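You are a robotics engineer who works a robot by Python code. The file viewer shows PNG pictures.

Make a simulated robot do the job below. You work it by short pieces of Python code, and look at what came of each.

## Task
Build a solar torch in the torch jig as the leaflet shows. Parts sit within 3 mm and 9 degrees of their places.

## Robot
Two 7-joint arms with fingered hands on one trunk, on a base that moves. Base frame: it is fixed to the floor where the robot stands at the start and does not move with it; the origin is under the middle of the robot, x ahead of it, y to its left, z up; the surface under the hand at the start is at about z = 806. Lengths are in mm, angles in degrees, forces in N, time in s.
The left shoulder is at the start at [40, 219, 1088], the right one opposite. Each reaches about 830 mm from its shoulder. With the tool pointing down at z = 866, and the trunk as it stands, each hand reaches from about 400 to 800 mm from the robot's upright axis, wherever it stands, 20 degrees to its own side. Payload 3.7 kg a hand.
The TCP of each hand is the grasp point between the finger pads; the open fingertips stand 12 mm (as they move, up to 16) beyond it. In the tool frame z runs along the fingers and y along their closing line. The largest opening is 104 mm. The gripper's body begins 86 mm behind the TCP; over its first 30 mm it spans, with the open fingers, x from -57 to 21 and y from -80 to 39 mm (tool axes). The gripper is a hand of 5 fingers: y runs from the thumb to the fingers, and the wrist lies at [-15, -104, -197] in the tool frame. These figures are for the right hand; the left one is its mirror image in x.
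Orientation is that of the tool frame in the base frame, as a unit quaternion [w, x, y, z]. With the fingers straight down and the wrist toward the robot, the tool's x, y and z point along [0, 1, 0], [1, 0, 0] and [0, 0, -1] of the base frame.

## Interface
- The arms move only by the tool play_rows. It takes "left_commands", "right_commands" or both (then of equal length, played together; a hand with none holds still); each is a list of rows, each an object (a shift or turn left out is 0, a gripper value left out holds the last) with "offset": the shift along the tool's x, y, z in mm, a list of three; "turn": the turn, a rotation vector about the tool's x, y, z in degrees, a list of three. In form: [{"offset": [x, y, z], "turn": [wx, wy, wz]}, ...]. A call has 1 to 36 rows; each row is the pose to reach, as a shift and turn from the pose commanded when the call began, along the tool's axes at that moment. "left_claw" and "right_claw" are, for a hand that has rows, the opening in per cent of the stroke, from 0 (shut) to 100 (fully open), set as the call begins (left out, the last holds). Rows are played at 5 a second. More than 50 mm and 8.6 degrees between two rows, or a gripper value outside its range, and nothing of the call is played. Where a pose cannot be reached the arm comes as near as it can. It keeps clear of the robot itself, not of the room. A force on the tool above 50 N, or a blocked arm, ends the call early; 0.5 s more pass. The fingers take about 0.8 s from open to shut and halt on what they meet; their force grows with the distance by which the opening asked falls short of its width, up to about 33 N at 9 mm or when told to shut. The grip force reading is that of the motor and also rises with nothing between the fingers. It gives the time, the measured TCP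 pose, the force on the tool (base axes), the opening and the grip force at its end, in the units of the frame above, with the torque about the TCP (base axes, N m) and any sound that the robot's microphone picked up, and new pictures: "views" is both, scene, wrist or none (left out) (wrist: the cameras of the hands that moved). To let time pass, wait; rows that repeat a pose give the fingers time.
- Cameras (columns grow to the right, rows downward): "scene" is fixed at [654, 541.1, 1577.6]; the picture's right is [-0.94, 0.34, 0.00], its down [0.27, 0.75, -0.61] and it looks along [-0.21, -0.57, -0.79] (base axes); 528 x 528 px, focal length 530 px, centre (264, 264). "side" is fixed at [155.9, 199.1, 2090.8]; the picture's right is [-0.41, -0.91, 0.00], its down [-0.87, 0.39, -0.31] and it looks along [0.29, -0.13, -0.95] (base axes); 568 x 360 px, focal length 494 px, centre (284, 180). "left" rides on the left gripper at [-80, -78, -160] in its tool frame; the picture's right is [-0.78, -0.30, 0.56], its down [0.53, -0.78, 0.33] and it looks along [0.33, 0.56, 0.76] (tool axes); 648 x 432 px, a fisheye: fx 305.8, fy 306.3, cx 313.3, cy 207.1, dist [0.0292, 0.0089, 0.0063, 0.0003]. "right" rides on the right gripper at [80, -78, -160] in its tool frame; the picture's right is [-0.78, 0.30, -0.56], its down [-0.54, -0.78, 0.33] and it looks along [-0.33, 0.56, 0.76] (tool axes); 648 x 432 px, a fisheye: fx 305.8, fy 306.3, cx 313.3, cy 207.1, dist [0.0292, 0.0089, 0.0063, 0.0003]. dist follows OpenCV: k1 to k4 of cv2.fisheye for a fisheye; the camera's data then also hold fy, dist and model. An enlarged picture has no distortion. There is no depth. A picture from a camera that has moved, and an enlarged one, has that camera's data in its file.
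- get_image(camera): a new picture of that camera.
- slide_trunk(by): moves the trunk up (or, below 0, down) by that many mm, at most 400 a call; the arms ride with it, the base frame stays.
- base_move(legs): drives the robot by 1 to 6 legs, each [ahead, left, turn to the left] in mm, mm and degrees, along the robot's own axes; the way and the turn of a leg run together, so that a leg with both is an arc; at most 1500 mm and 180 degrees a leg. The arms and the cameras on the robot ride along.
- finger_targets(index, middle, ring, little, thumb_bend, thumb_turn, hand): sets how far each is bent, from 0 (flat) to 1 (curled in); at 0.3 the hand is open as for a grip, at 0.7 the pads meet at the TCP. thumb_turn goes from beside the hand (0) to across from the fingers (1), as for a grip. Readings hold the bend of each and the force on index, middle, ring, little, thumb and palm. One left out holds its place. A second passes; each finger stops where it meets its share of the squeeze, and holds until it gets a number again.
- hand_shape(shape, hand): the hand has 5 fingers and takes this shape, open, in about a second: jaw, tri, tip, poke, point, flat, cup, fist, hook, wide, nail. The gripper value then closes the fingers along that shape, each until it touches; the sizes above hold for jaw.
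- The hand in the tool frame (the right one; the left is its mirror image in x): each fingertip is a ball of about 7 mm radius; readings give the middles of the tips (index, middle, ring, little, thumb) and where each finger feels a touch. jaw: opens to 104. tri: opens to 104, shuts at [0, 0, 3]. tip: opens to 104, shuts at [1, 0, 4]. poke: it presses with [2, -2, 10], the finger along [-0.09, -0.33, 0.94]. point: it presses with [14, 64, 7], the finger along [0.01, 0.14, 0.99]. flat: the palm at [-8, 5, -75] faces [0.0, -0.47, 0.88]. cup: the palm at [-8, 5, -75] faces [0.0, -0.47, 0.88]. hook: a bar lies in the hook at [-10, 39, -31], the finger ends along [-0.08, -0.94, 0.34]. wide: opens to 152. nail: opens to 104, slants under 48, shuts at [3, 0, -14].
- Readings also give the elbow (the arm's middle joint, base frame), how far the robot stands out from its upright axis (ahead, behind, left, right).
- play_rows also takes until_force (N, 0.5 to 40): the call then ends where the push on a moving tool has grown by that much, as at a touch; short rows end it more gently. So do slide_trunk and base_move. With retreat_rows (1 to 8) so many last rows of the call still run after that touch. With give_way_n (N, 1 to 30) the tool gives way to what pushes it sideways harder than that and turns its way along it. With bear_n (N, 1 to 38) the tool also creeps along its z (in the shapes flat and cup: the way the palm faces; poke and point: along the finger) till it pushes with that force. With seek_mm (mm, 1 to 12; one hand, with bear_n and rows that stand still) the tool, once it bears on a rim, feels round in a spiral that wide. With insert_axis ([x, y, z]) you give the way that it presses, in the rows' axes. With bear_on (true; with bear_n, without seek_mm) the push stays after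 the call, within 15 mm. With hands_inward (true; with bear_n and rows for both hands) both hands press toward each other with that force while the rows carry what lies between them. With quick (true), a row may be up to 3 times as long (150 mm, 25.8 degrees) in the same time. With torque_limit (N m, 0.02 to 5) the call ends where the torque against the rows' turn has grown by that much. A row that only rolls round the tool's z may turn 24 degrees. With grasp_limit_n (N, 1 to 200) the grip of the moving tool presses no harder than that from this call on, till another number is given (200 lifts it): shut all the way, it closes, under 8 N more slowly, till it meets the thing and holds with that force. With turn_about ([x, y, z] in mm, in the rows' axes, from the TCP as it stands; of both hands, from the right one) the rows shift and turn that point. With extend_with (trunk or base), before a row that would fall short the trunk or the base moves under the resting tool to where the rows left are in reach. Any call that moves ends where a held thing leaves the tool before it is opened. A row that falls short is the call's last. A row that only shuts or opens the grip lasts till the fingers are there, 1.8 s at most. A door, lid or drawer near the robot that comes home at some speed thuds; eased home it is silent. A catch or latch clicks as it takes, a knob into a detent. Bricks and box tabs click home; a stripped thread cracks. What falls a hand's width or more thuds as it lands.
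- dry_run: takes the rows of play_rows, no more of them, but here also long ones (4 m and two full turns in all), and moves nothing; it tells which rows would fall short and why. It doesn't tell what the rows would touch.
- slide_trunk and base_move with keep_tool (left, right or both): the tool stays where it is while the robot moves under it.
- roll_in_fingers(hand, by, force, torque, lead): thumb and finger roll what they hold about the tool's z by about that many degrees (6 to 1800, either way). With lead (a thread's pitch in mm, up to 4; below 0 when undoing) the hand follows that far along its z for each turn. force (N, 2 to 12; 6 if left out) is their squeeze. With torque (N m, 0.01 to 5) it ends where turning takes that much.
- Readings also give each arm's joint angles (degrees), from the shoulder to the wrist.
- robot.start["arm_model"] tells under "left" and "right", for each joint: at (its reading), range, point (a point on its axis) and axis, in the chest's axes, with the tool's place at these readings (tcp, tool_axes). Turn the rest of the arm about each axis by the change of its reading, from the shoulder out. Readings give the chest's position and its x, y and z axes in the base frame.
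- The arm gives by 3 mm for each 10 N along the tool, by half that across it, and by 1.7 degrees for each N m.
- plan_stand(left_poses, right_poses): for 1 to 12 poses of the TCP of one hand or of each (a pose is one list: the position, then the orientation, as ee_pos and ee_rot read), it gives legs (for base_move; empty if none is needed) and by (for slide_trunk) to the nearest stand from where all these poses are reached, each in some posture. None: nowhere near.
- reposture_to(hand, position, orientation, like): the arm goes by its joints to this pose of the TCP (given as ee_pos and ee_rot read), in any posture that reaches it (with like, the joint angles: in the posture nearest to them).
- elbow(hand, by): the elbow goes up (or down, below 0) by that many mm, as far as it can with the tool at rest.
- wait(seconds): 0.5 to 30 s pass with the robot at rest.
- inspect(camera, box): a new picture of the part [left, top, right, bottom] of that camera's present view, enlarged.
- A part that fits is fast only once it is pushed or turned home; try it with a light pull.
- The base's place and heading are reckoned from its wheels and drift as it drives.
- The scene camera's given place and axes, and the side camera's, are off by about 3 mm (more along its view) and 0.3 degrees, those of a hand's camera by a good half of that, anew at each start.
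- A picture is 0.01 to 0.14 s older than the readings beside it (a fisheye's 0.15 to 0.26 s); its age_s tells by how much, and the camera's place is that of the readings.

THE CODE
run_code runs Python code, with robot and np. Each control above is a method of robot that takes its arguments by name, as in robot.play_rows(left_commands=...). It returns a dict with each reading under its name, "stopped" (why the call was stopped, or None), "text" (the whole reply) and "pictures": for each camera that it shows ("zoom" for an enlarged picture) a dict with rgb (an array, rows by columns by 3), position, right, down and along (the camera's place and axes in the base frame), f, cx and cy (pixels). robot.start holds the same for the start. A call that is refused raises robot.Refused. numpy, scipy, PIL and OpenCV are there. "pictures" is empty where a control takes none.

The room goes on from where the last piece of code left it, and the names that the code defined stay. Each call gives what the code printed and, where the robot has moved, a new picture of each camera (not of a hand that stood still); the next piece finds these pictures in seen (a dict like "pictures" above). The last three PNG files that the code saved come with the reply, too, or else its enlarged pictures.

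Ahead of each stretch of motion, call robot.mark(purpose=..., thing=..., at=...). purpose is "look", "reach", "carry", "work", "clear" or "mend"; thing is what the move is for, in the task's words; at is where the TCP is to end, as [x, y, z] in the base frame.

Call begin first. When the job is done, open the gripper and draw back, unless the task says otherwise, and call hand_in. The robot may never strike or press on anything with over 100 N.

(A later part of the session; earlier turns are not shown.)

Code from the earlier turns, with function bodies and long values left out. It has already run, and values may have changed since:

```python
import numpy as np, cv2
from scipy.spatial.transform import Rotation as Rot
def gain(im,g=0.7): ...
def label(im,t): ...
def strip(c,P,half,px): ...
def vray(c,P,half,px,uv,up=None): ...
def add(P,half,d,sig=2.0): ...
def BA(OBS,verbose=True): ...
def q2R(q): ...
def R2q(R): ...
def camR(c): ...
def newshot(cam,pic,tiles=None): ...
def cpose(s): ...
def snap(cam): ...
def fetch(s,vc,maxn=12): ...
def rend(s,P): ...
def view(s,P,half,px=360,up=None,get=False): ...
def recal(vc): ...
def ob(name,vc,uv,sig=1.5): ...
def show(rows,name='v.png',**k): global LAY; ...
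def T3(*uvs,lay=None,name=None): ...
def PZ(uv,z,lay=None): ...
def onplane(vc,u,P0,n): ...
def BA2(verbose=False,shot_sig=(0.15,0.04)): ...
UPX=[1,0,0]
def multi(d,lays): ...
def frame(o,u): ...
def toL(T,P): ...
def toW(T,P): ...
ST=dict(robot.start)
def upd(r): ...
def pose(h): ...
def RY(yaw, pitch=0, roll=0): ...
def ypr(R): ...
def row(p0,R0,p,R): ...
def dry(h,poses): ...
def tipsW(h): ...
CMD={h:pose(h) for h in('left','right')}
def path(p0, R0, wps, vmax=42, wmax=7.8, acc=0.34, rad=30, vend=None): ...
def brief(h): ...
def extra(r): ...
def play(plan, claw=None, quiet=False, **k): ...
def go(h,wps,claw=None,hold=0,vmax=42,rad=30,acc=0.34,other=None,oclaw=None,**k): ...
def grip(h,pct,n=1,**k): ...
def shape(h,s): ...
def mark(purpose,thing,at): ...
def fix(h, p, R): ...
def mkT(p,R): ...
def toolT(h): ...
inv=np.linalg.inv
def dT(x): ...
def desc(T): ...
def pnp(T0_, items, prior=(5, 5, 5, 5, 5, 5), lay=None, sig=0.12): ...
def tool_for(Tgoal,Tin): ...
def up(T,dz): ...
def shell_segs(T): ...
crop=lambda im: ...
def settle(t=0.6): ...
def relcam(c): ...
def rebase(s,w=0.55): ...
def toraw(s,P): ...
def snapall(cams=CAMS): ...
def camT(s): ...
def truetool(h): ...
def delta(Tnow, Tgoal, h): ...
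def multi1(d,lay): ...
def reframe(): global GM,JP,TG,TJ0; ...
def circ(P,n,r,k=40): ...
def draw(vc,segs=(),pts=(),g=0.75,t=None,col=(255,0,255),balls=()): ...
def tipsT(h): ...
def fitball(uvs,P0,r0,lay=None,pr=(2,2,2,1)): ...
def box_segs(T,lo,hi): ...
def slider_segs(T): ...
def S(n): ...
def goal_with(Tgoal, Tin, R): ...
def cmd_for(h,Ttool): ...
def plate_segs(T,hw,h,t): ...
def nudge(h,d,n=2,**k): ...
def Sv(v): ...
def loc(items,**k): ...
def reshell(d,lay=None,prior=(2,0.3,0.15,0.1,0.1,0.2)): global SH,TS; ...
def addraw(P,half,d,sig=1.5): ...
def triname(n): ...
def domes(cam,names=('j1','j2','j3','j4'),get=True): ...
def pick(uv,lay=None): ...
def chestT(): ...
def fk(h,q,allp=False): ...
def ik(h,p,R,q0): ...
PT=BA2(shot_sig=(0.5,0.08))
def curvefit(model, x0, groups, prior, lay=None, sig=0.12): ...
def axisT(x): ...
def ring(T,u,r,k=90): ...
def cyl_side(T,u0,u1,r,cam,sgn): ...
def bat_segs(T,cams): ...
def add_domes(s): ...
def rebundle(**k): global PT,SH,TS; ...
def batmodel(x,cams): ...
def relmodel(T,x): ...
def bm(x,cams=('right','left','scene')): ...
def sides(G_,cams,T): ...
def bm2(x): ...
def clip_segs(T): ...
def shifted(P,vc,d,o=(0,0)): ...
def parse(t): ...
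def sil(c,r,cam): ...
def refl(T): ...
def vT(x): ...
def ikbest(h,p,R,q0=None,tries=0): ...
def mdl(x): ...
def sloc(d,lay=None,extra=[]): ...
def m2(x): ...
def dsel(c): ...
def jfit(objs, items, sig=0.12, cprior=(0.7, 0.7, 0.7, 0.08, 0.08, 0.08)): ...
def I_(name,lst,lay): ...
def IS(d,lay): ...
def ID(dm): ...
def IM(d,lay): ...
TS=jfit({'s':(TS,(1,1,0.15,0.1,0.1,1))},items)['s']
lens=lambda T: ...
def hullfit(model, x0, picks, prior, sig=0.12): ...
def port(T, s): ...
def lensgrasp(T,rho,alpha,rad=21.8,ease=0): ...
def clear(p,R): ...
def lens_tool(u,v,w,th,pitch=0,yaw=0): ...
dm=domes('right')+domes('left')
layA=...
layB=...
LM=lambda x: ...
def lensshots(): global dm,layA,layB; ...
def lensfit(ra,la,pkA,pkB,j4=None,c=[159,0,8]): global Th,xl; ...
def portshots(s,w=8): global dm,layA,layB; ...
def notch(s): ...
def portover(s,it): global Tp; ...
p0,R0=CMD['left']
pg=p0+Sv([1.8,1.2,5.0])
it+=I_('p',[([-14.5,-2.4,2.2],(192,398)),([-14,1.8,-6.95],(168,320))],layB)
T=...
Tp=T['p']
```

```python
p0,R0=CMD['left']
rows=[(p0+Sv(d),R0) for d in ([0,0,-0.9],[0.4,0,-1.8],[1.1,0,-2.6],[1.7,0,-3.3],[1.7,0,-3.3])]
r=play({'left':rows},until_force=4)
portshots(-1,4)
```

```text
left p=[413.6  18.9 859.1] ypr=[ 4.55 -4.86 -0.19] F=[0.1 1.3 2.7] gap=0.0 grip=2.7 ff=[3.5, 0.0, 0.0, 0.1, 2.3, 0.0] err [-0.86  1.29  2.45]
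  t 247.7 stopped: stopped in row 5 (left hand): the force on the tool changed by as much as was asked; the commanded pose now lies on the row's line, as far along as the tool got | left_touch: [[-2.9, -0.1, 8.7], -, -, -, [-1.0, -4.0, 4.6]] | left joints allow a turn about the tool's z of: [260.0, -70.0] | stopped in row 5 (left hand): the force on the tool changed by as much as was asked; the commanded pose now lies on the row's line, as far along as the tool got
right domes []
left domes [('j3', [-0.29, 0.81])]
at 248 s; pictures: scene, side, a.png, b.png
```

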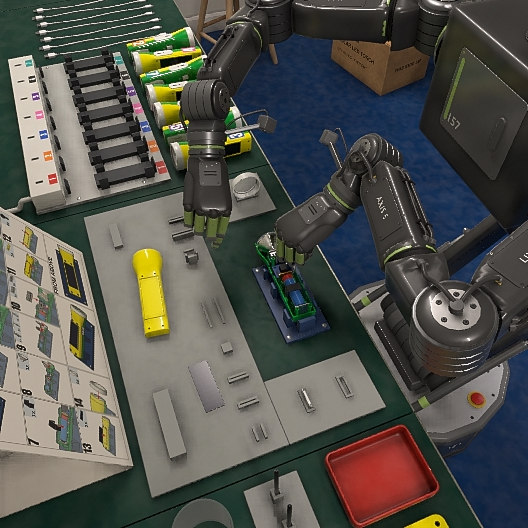

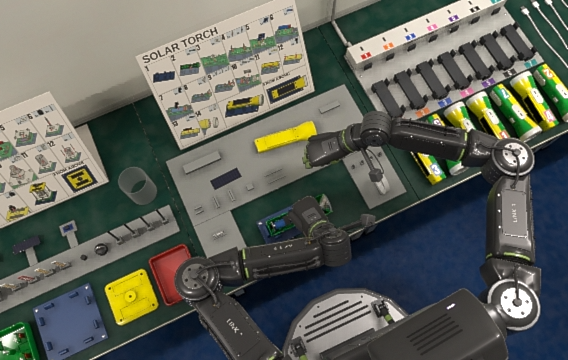

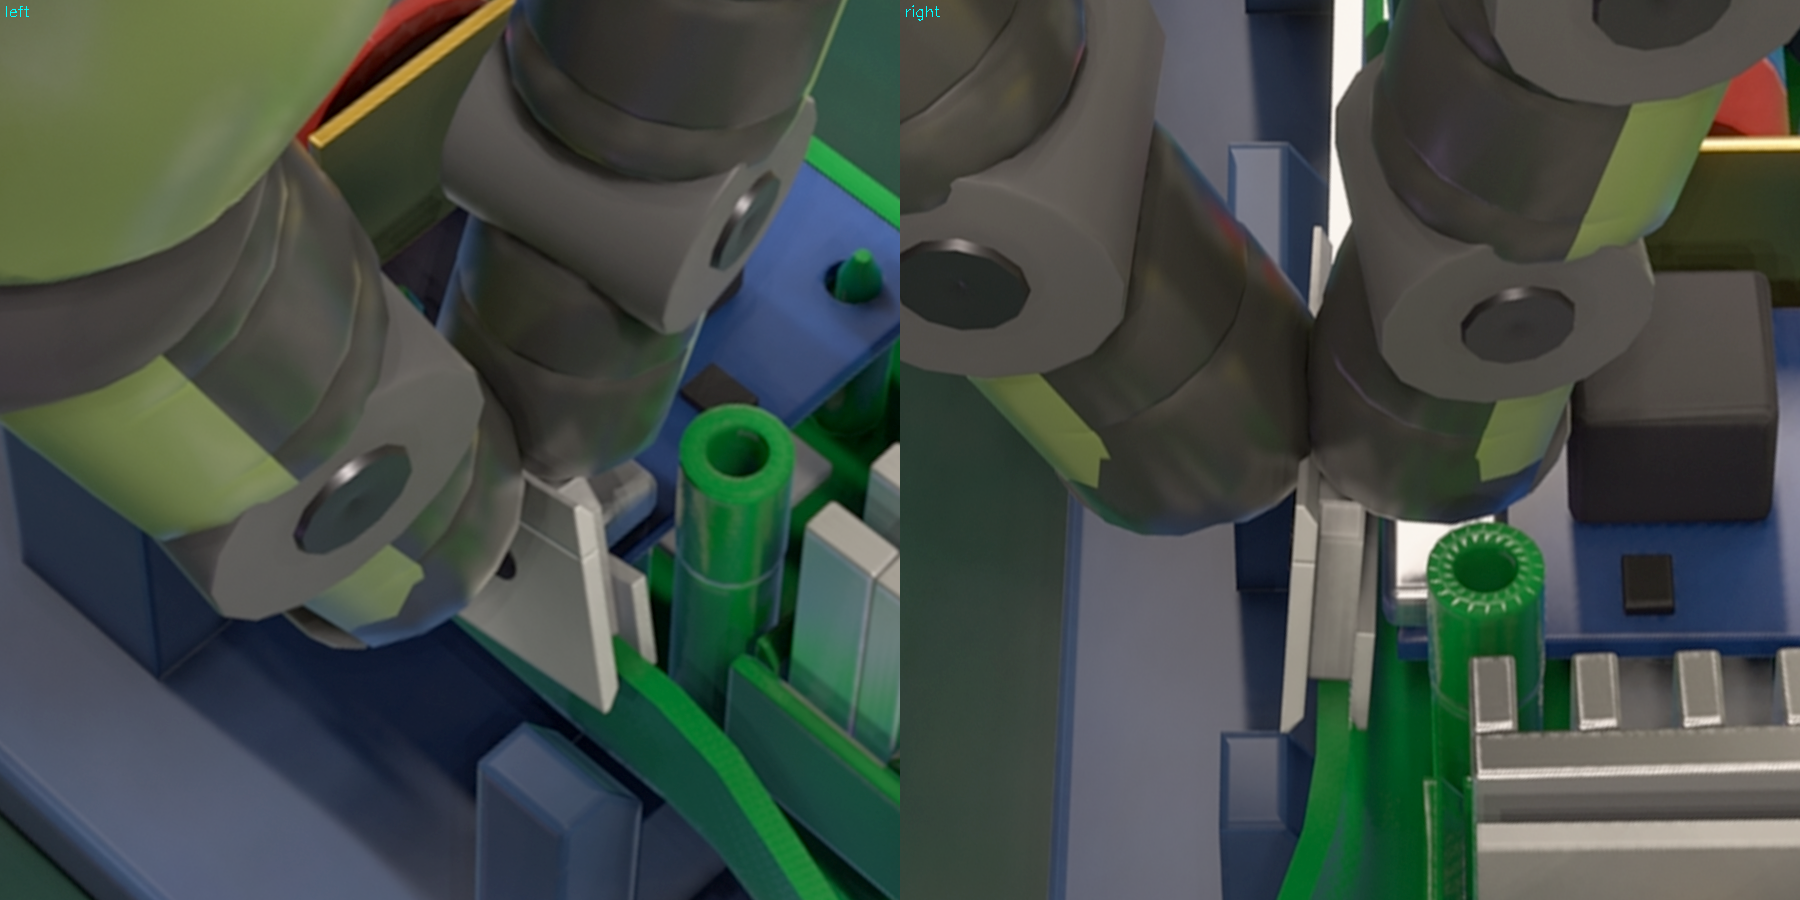

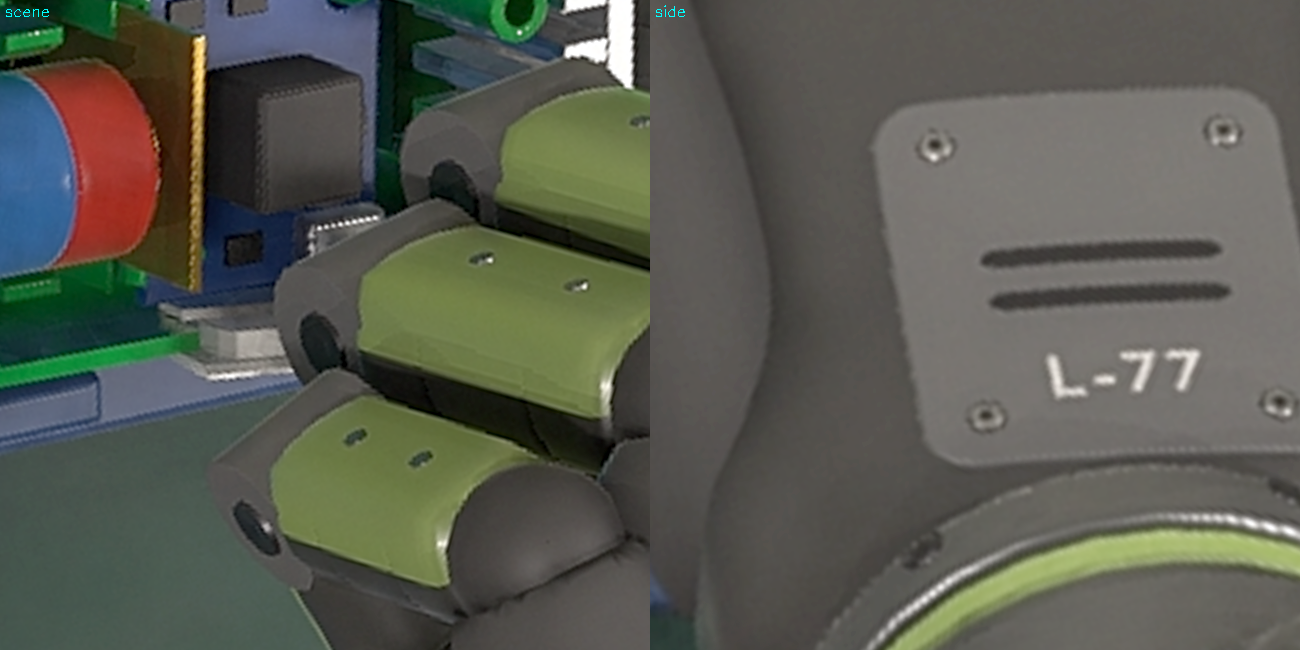

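```python
p0,R0=CMD['left']
mark('mend','port plate',p0+Sv([-1.8,0.3,-0.6]))
rows=[(p0+Sv(d),R0) for d in ([-0.7,0.1,0],[-1.3,0.2,-0.2],[-1.8,0.3,-0.5],[-1.8,0.3,-0.5])]
r=play({'left':rows},until_force=5)
portshots(-1,4)
```

```text
left p=[414.3  19.7 859.2] ypr=[ 4.4  -5.18 -0.36] F=[-0.4 -1.   3.2] gap=0.0 grip=2.1 ff=[3.7, 0.0, 0.0, 0.0, 2.6, 0.1] err [ 0.42 -1.    0.6 ]
  t 248.7 stopped: None | left_touch: [[-2.9, -0.3, 8.5], -, -, -, [-2.3, -4.1, 5.4]] | left joints allow a turn about the tool's z of: [260.0, -70.0]
right domes []
left domes [('j3', [-0.55, -0.56])]
at 249 s; pictures: scene, side, a.png, b.png
```

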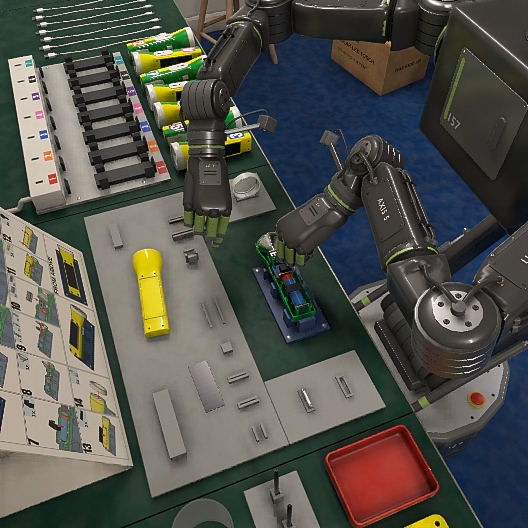

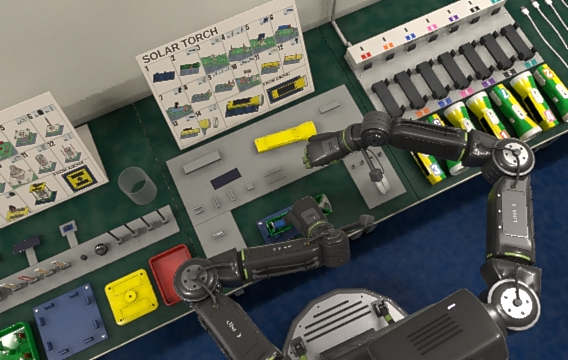

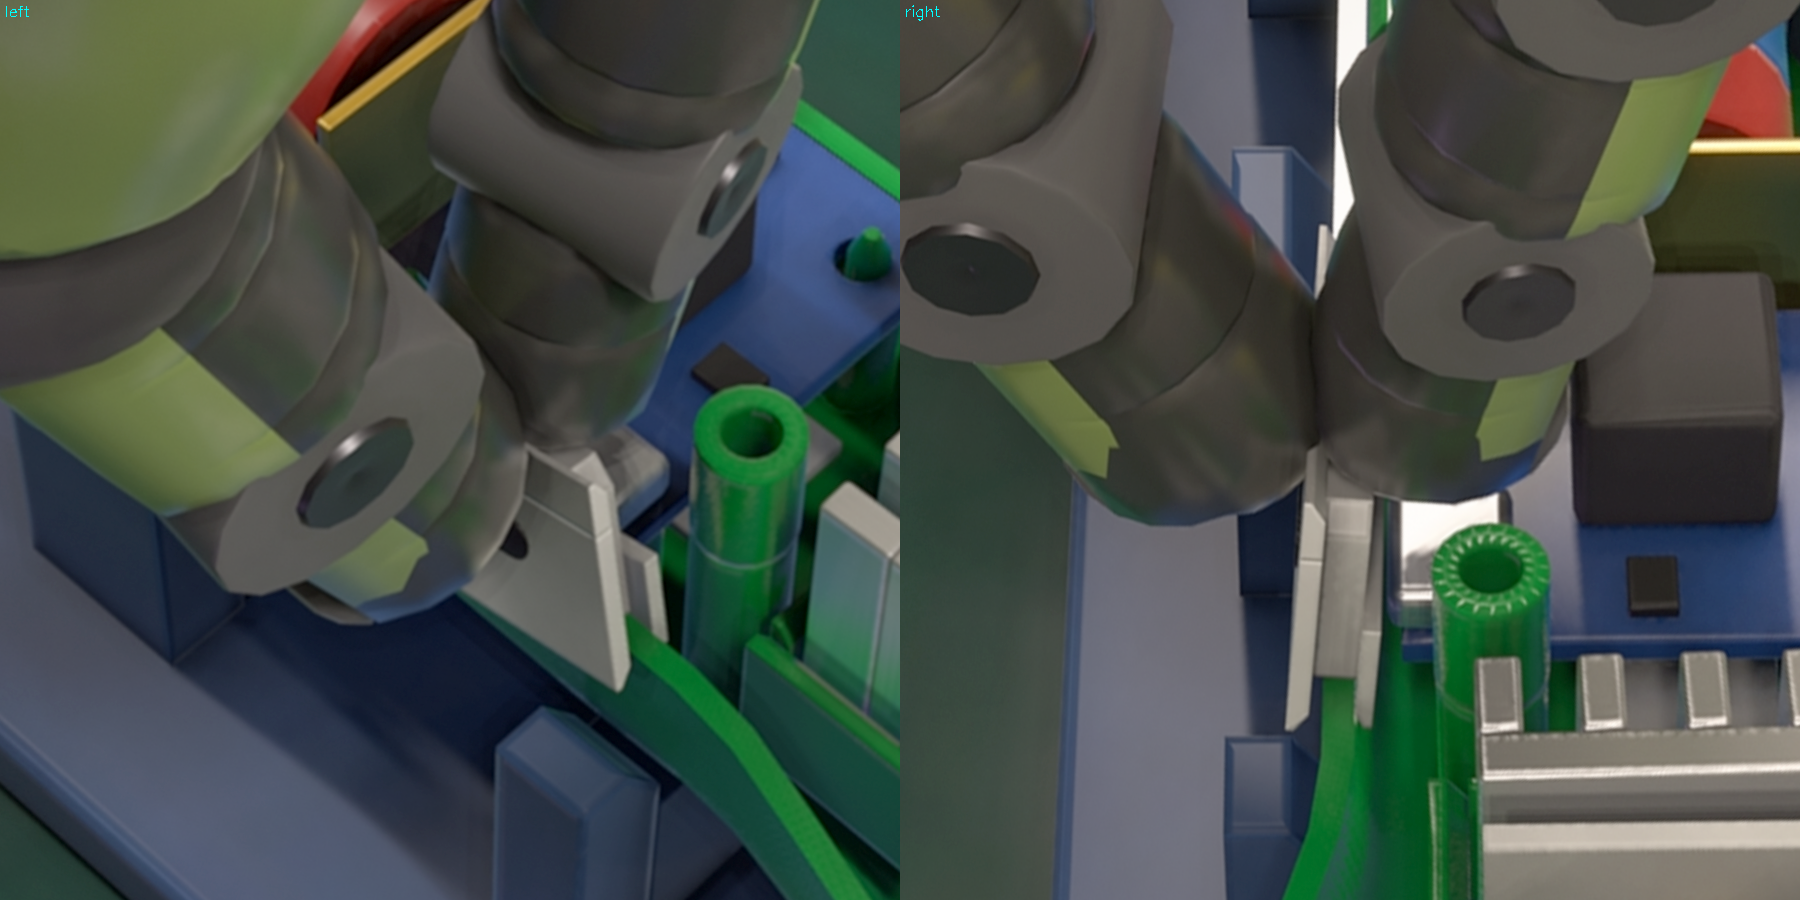

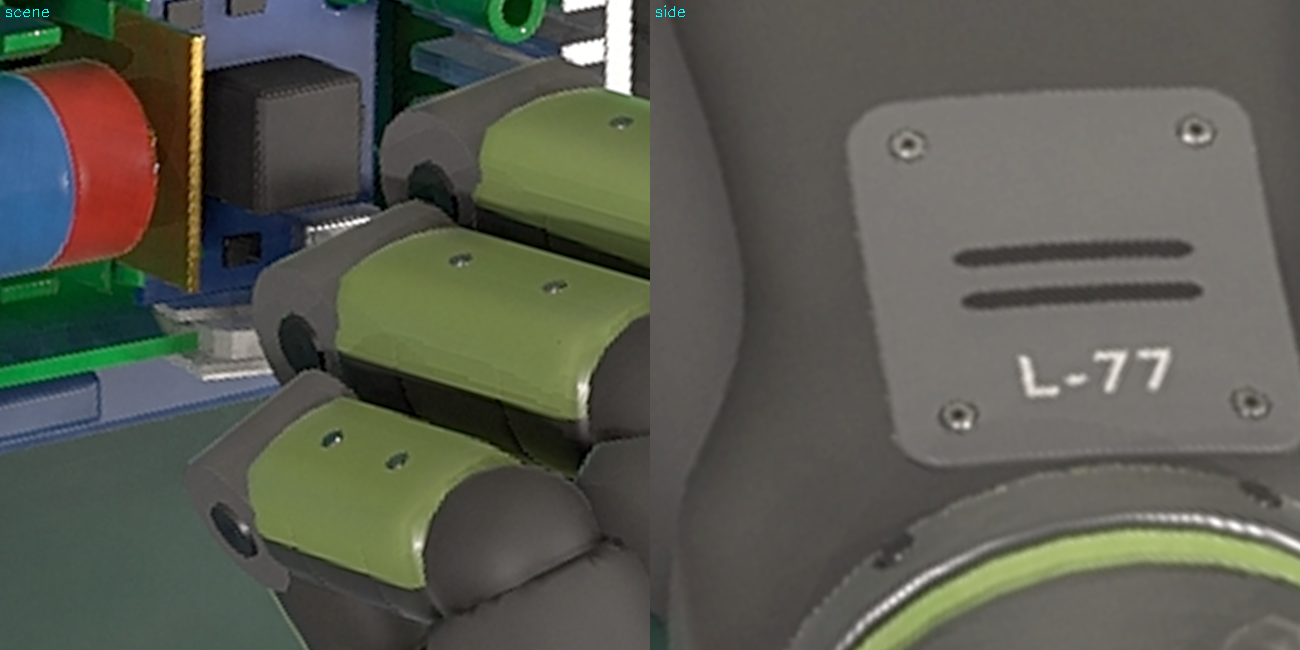

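```python
Z=np.array([0,0,1.])
layC=show([[view('left',toW(TS,[110,-20,1]),9,620,Z,get=True),view('right',toW(TS,[110,-20,1]),9,620,Z,get=True),view('scene',toW(TS,[86,-20,1]),11,620,UPX,get=True)]],'a.png',g=0.7)
Pb=PT['Bcore_py_in']+np.array([0,-12,-4])
layD=show([[view('scene',Pb,22,800,UPX,get=True),view('side',Pb,22,800,UPX,get=True)]],'b.png',g=0.8)
layE=show([[view('scene',toW(TS,[78,0,0]),100,950,UPX,get=True),view('right',toW(TS,[100,0,0]),70,950,Z,get=True)]],'c.png')
```

```text
at 249 s; pictures: a.png, b.png, c.png
```

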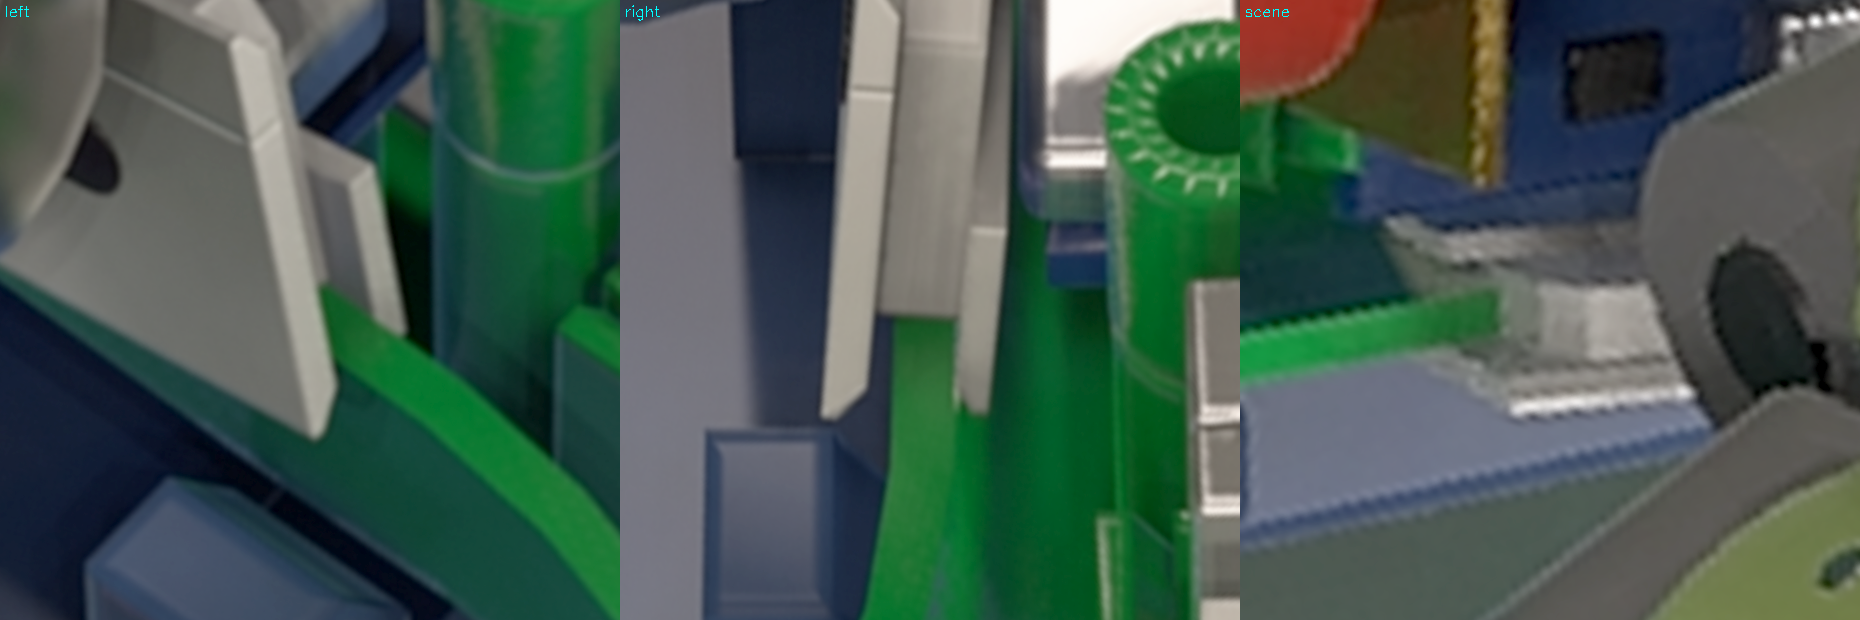

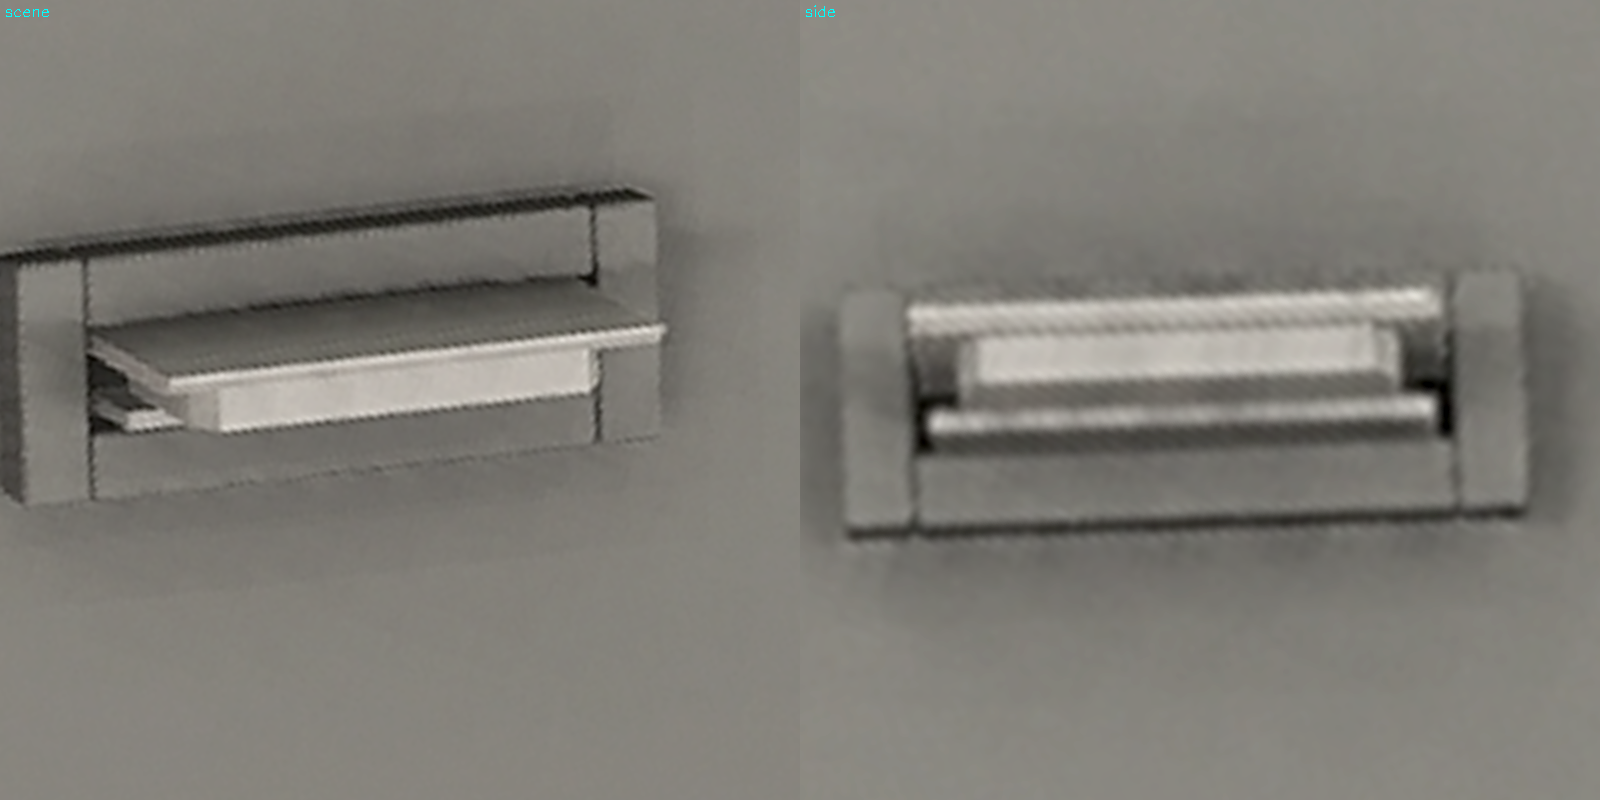

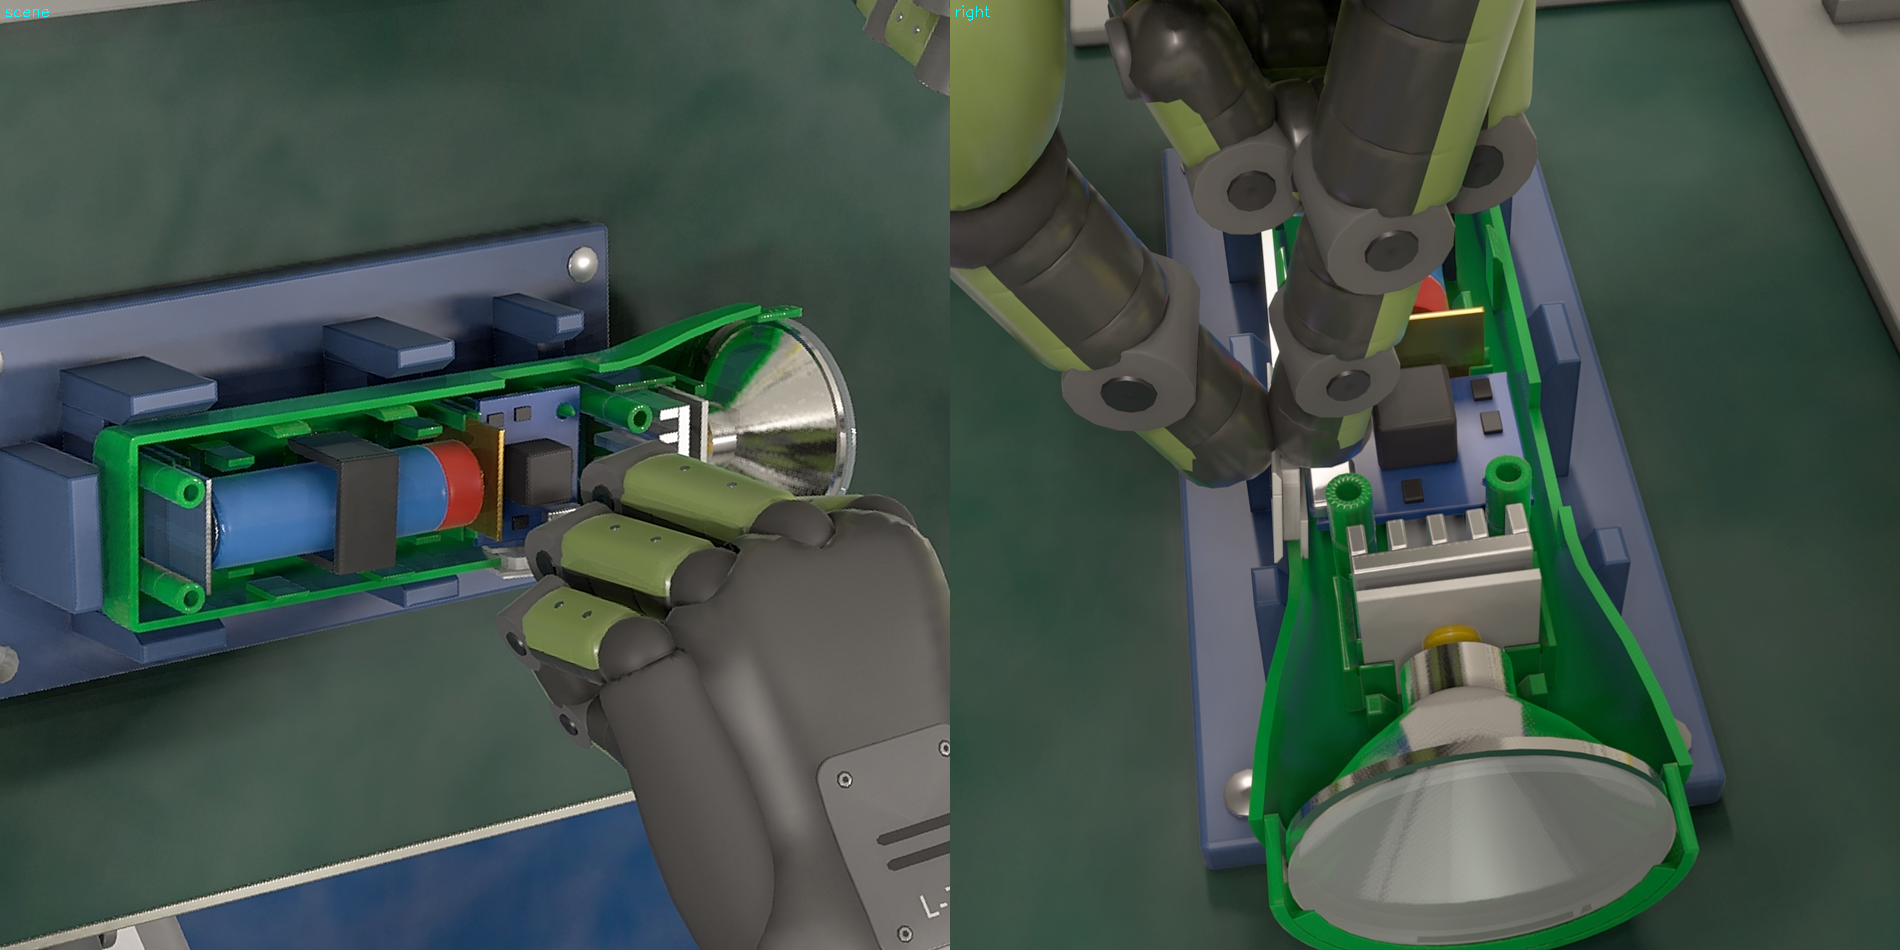

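```python
mark('mend','port plate',CMD['left'][0]+Sv([1.5,2.0,1.0]))
r=nudge('left',Sv([0.8,0.3,1.6]),n=1)
r=upd(robot.finger_targets(hand='left',thumb_bend=0.65)); print(brief('left'),ST['left_fingertips'],ST['left_bend'],extra(r))
portshots(-1,4)
layE=show([[view('scene',toW(TS,[78,0,0]),100,950,UPX,get=True),view('right',toW(TS,[100,0,0]),70,950,Z,get=True)]],'c.png')
```

```text
left p=[414.4  20.7 860.3] ypr=[ 4.64 -4.94 -0.28] F=[-0.1  0.5  1.7] gap=0.0 grip=2.5 ff=[3.6, 0.0, 0.1, 0.0, 2.8, 0.0] err [0.21 0.79 0.1 ]
  t 249.6 stopped: None | left_touch: [[-3.6, -1.7, 6.4], -, -, -, [-2.1, -3.6, 6.2]] | left joints allow a turn about the tool's z of: [260.0, -70.0]
left p=[414.6  21.  860. ] ypr=[ 4.64 -4.94 -0.28] F=[0.4 0.6 1.5] gap=0.0 grip=0.5 ff=[1.4, 0.1, 0.0, 0.0, 0.5, 0.0] [[-3.6, -1.8, 1.9], [8.4, -2.9, -52.3], [24.9, -6.2, -60.5], [35.7, -7.9, -66.3], [-2.4, -13.8, 2.9]] [0.71, 0.96, 0.98, 0.99, 0.66, 1.0] left_mean force: [0.47, -0.18, 1.52] | left_touch: [[-3.8, -3.4, 6.8], -, -, -, [-2.9, -8.0, 6.2]] | right_mean force: [0.18, -0.04, -0.2]
right domes []
left domes [('j3', [-0.86, -0.23])]
at 251 s; pictures: scene, side, a.png, b.png, c.png
```

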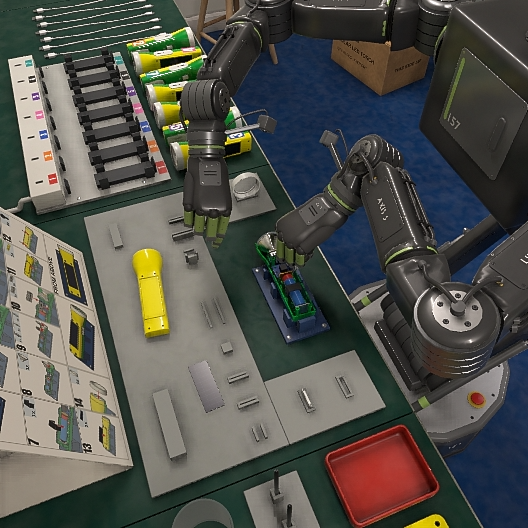

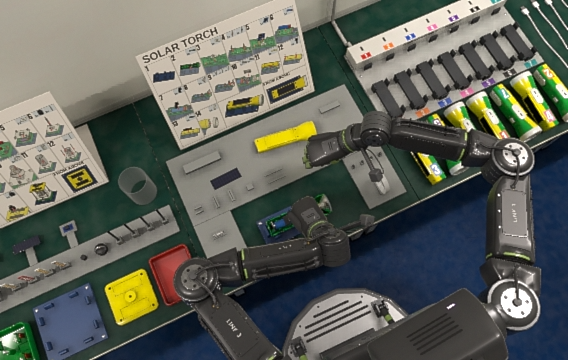

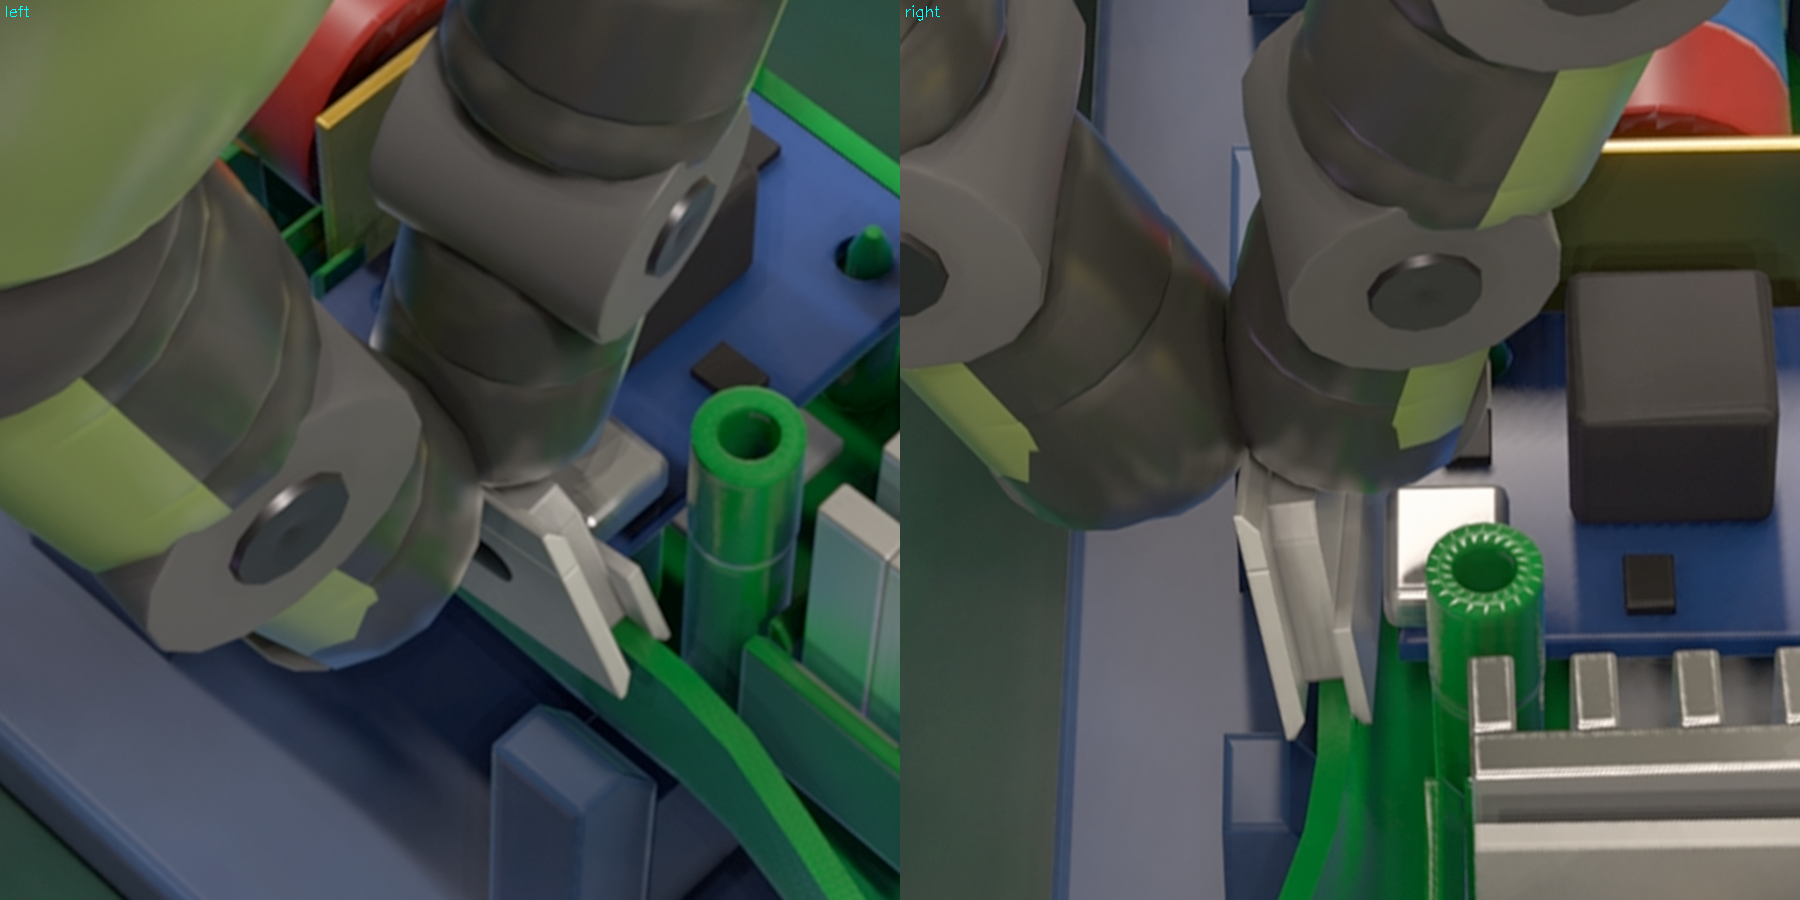

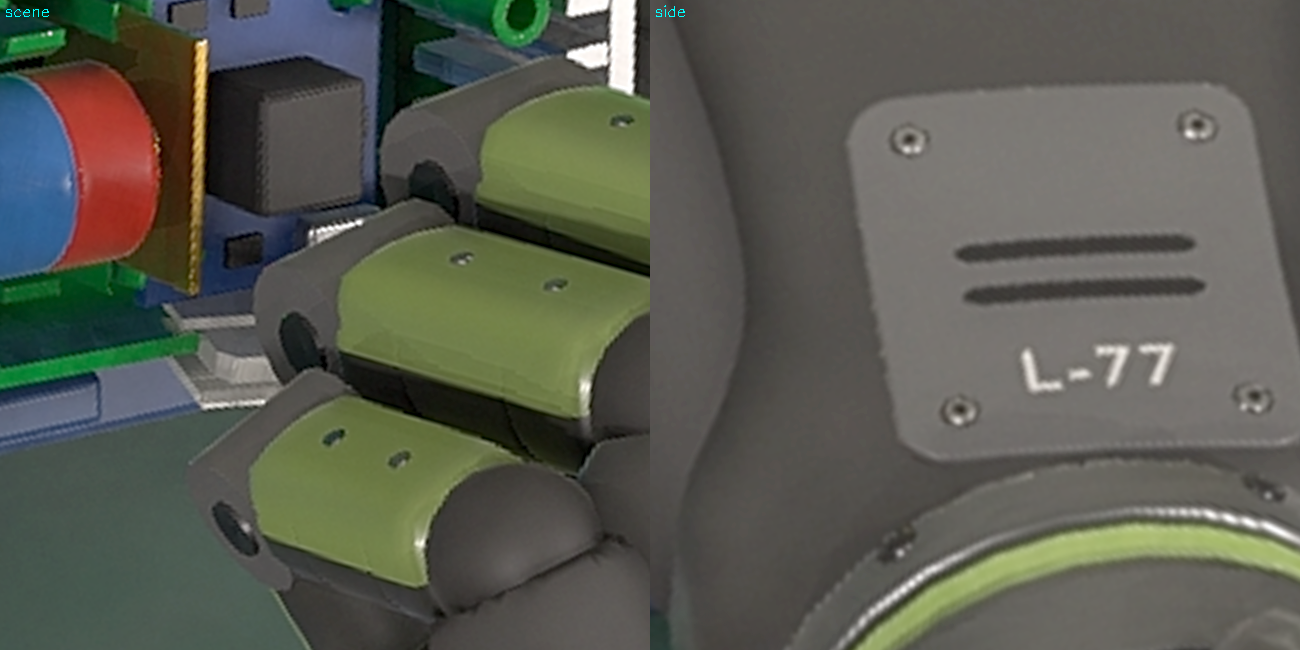

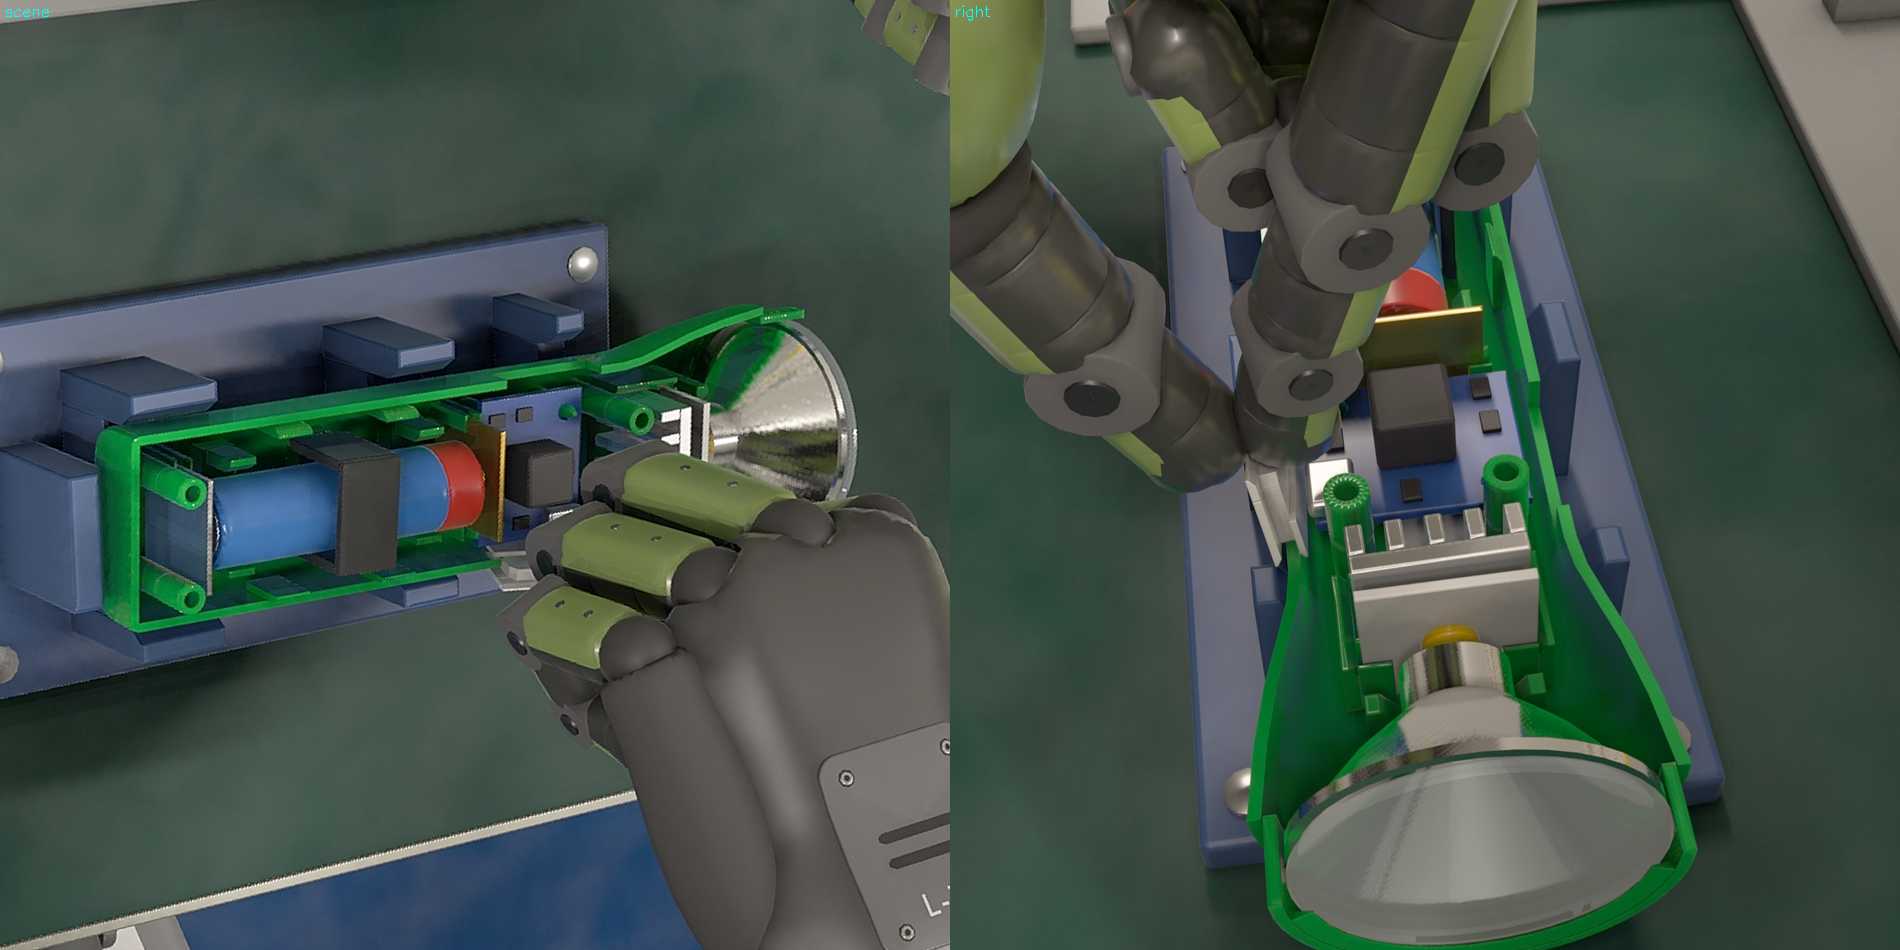

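```python
p0,R0=CMD['left']; mark('mend','port plate',p0+Sv([1.5,-2.5,3.5]))
r=play({'left':[(p0+Sv([0,0,3.5]),R0)]})
r=play({'left':[(p0+Sv([1.0,-1.2,3.5]),R0),(p0+Sv([2,-2.5,3.5]),R0),(p0+Sv([2,-2.5,3.5]),R0)]},{'left':7})
print(ST['left_fingertips'])
portshots(-1,4)
layE=show([[view('scene',toW(TS,[78,0,0]),100,950,UPX,get=True),view('right',toW(TS,[100,0,0]),70,950,Z,get=True)]],'c.png')
```

```text
left p=[414.1  20.4 862.3] ypr=[ 4.55 -4.94 -0.28] F=[-0.4 -0.5  0.8] gap=0.0 grip=0.1 ff=[0.1, 0.1, 0.0, 0.0, 0.1, 0.0] err [-0.08  0.49 -1.4 ]
  t 251.4 stopped: stopped in row 1 (left hand): the held thing left the tool; the commanded pose is now the measured one | left joints allow a turn about the tool's z of: [260.0, -70.0] | stopped in row 1 (left hand): the held thing left the tool; the commanded pose is now the measured one
left p=[411.1  17.4 863.2] ypr=[ 4.55 -4.94 -0.28] F=[-0.1 -1.   0.7] gap=7.1 grip=0.0 ff=[0.1, 0.0, 0.0, 0.0, 0.1, 0.1] err [-0.6  -0.48 -0.5 ]
  t 252.3 stopped: None | left joints allow a turn about the tool's z of: [260.0, -70.0]
[[-1.5, 10.6, 3.7], [8.0, -3.6, -46.6], [24.7, -5.7, -56.1], [36.0, -8.5, -61.8], [0.2, -11.9, 2.8]]
right domes []
left domes [('j3', [0.03, 0.58])]
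at 252 s; pictures: scene, left, side, a.png, b.png, c.png
```

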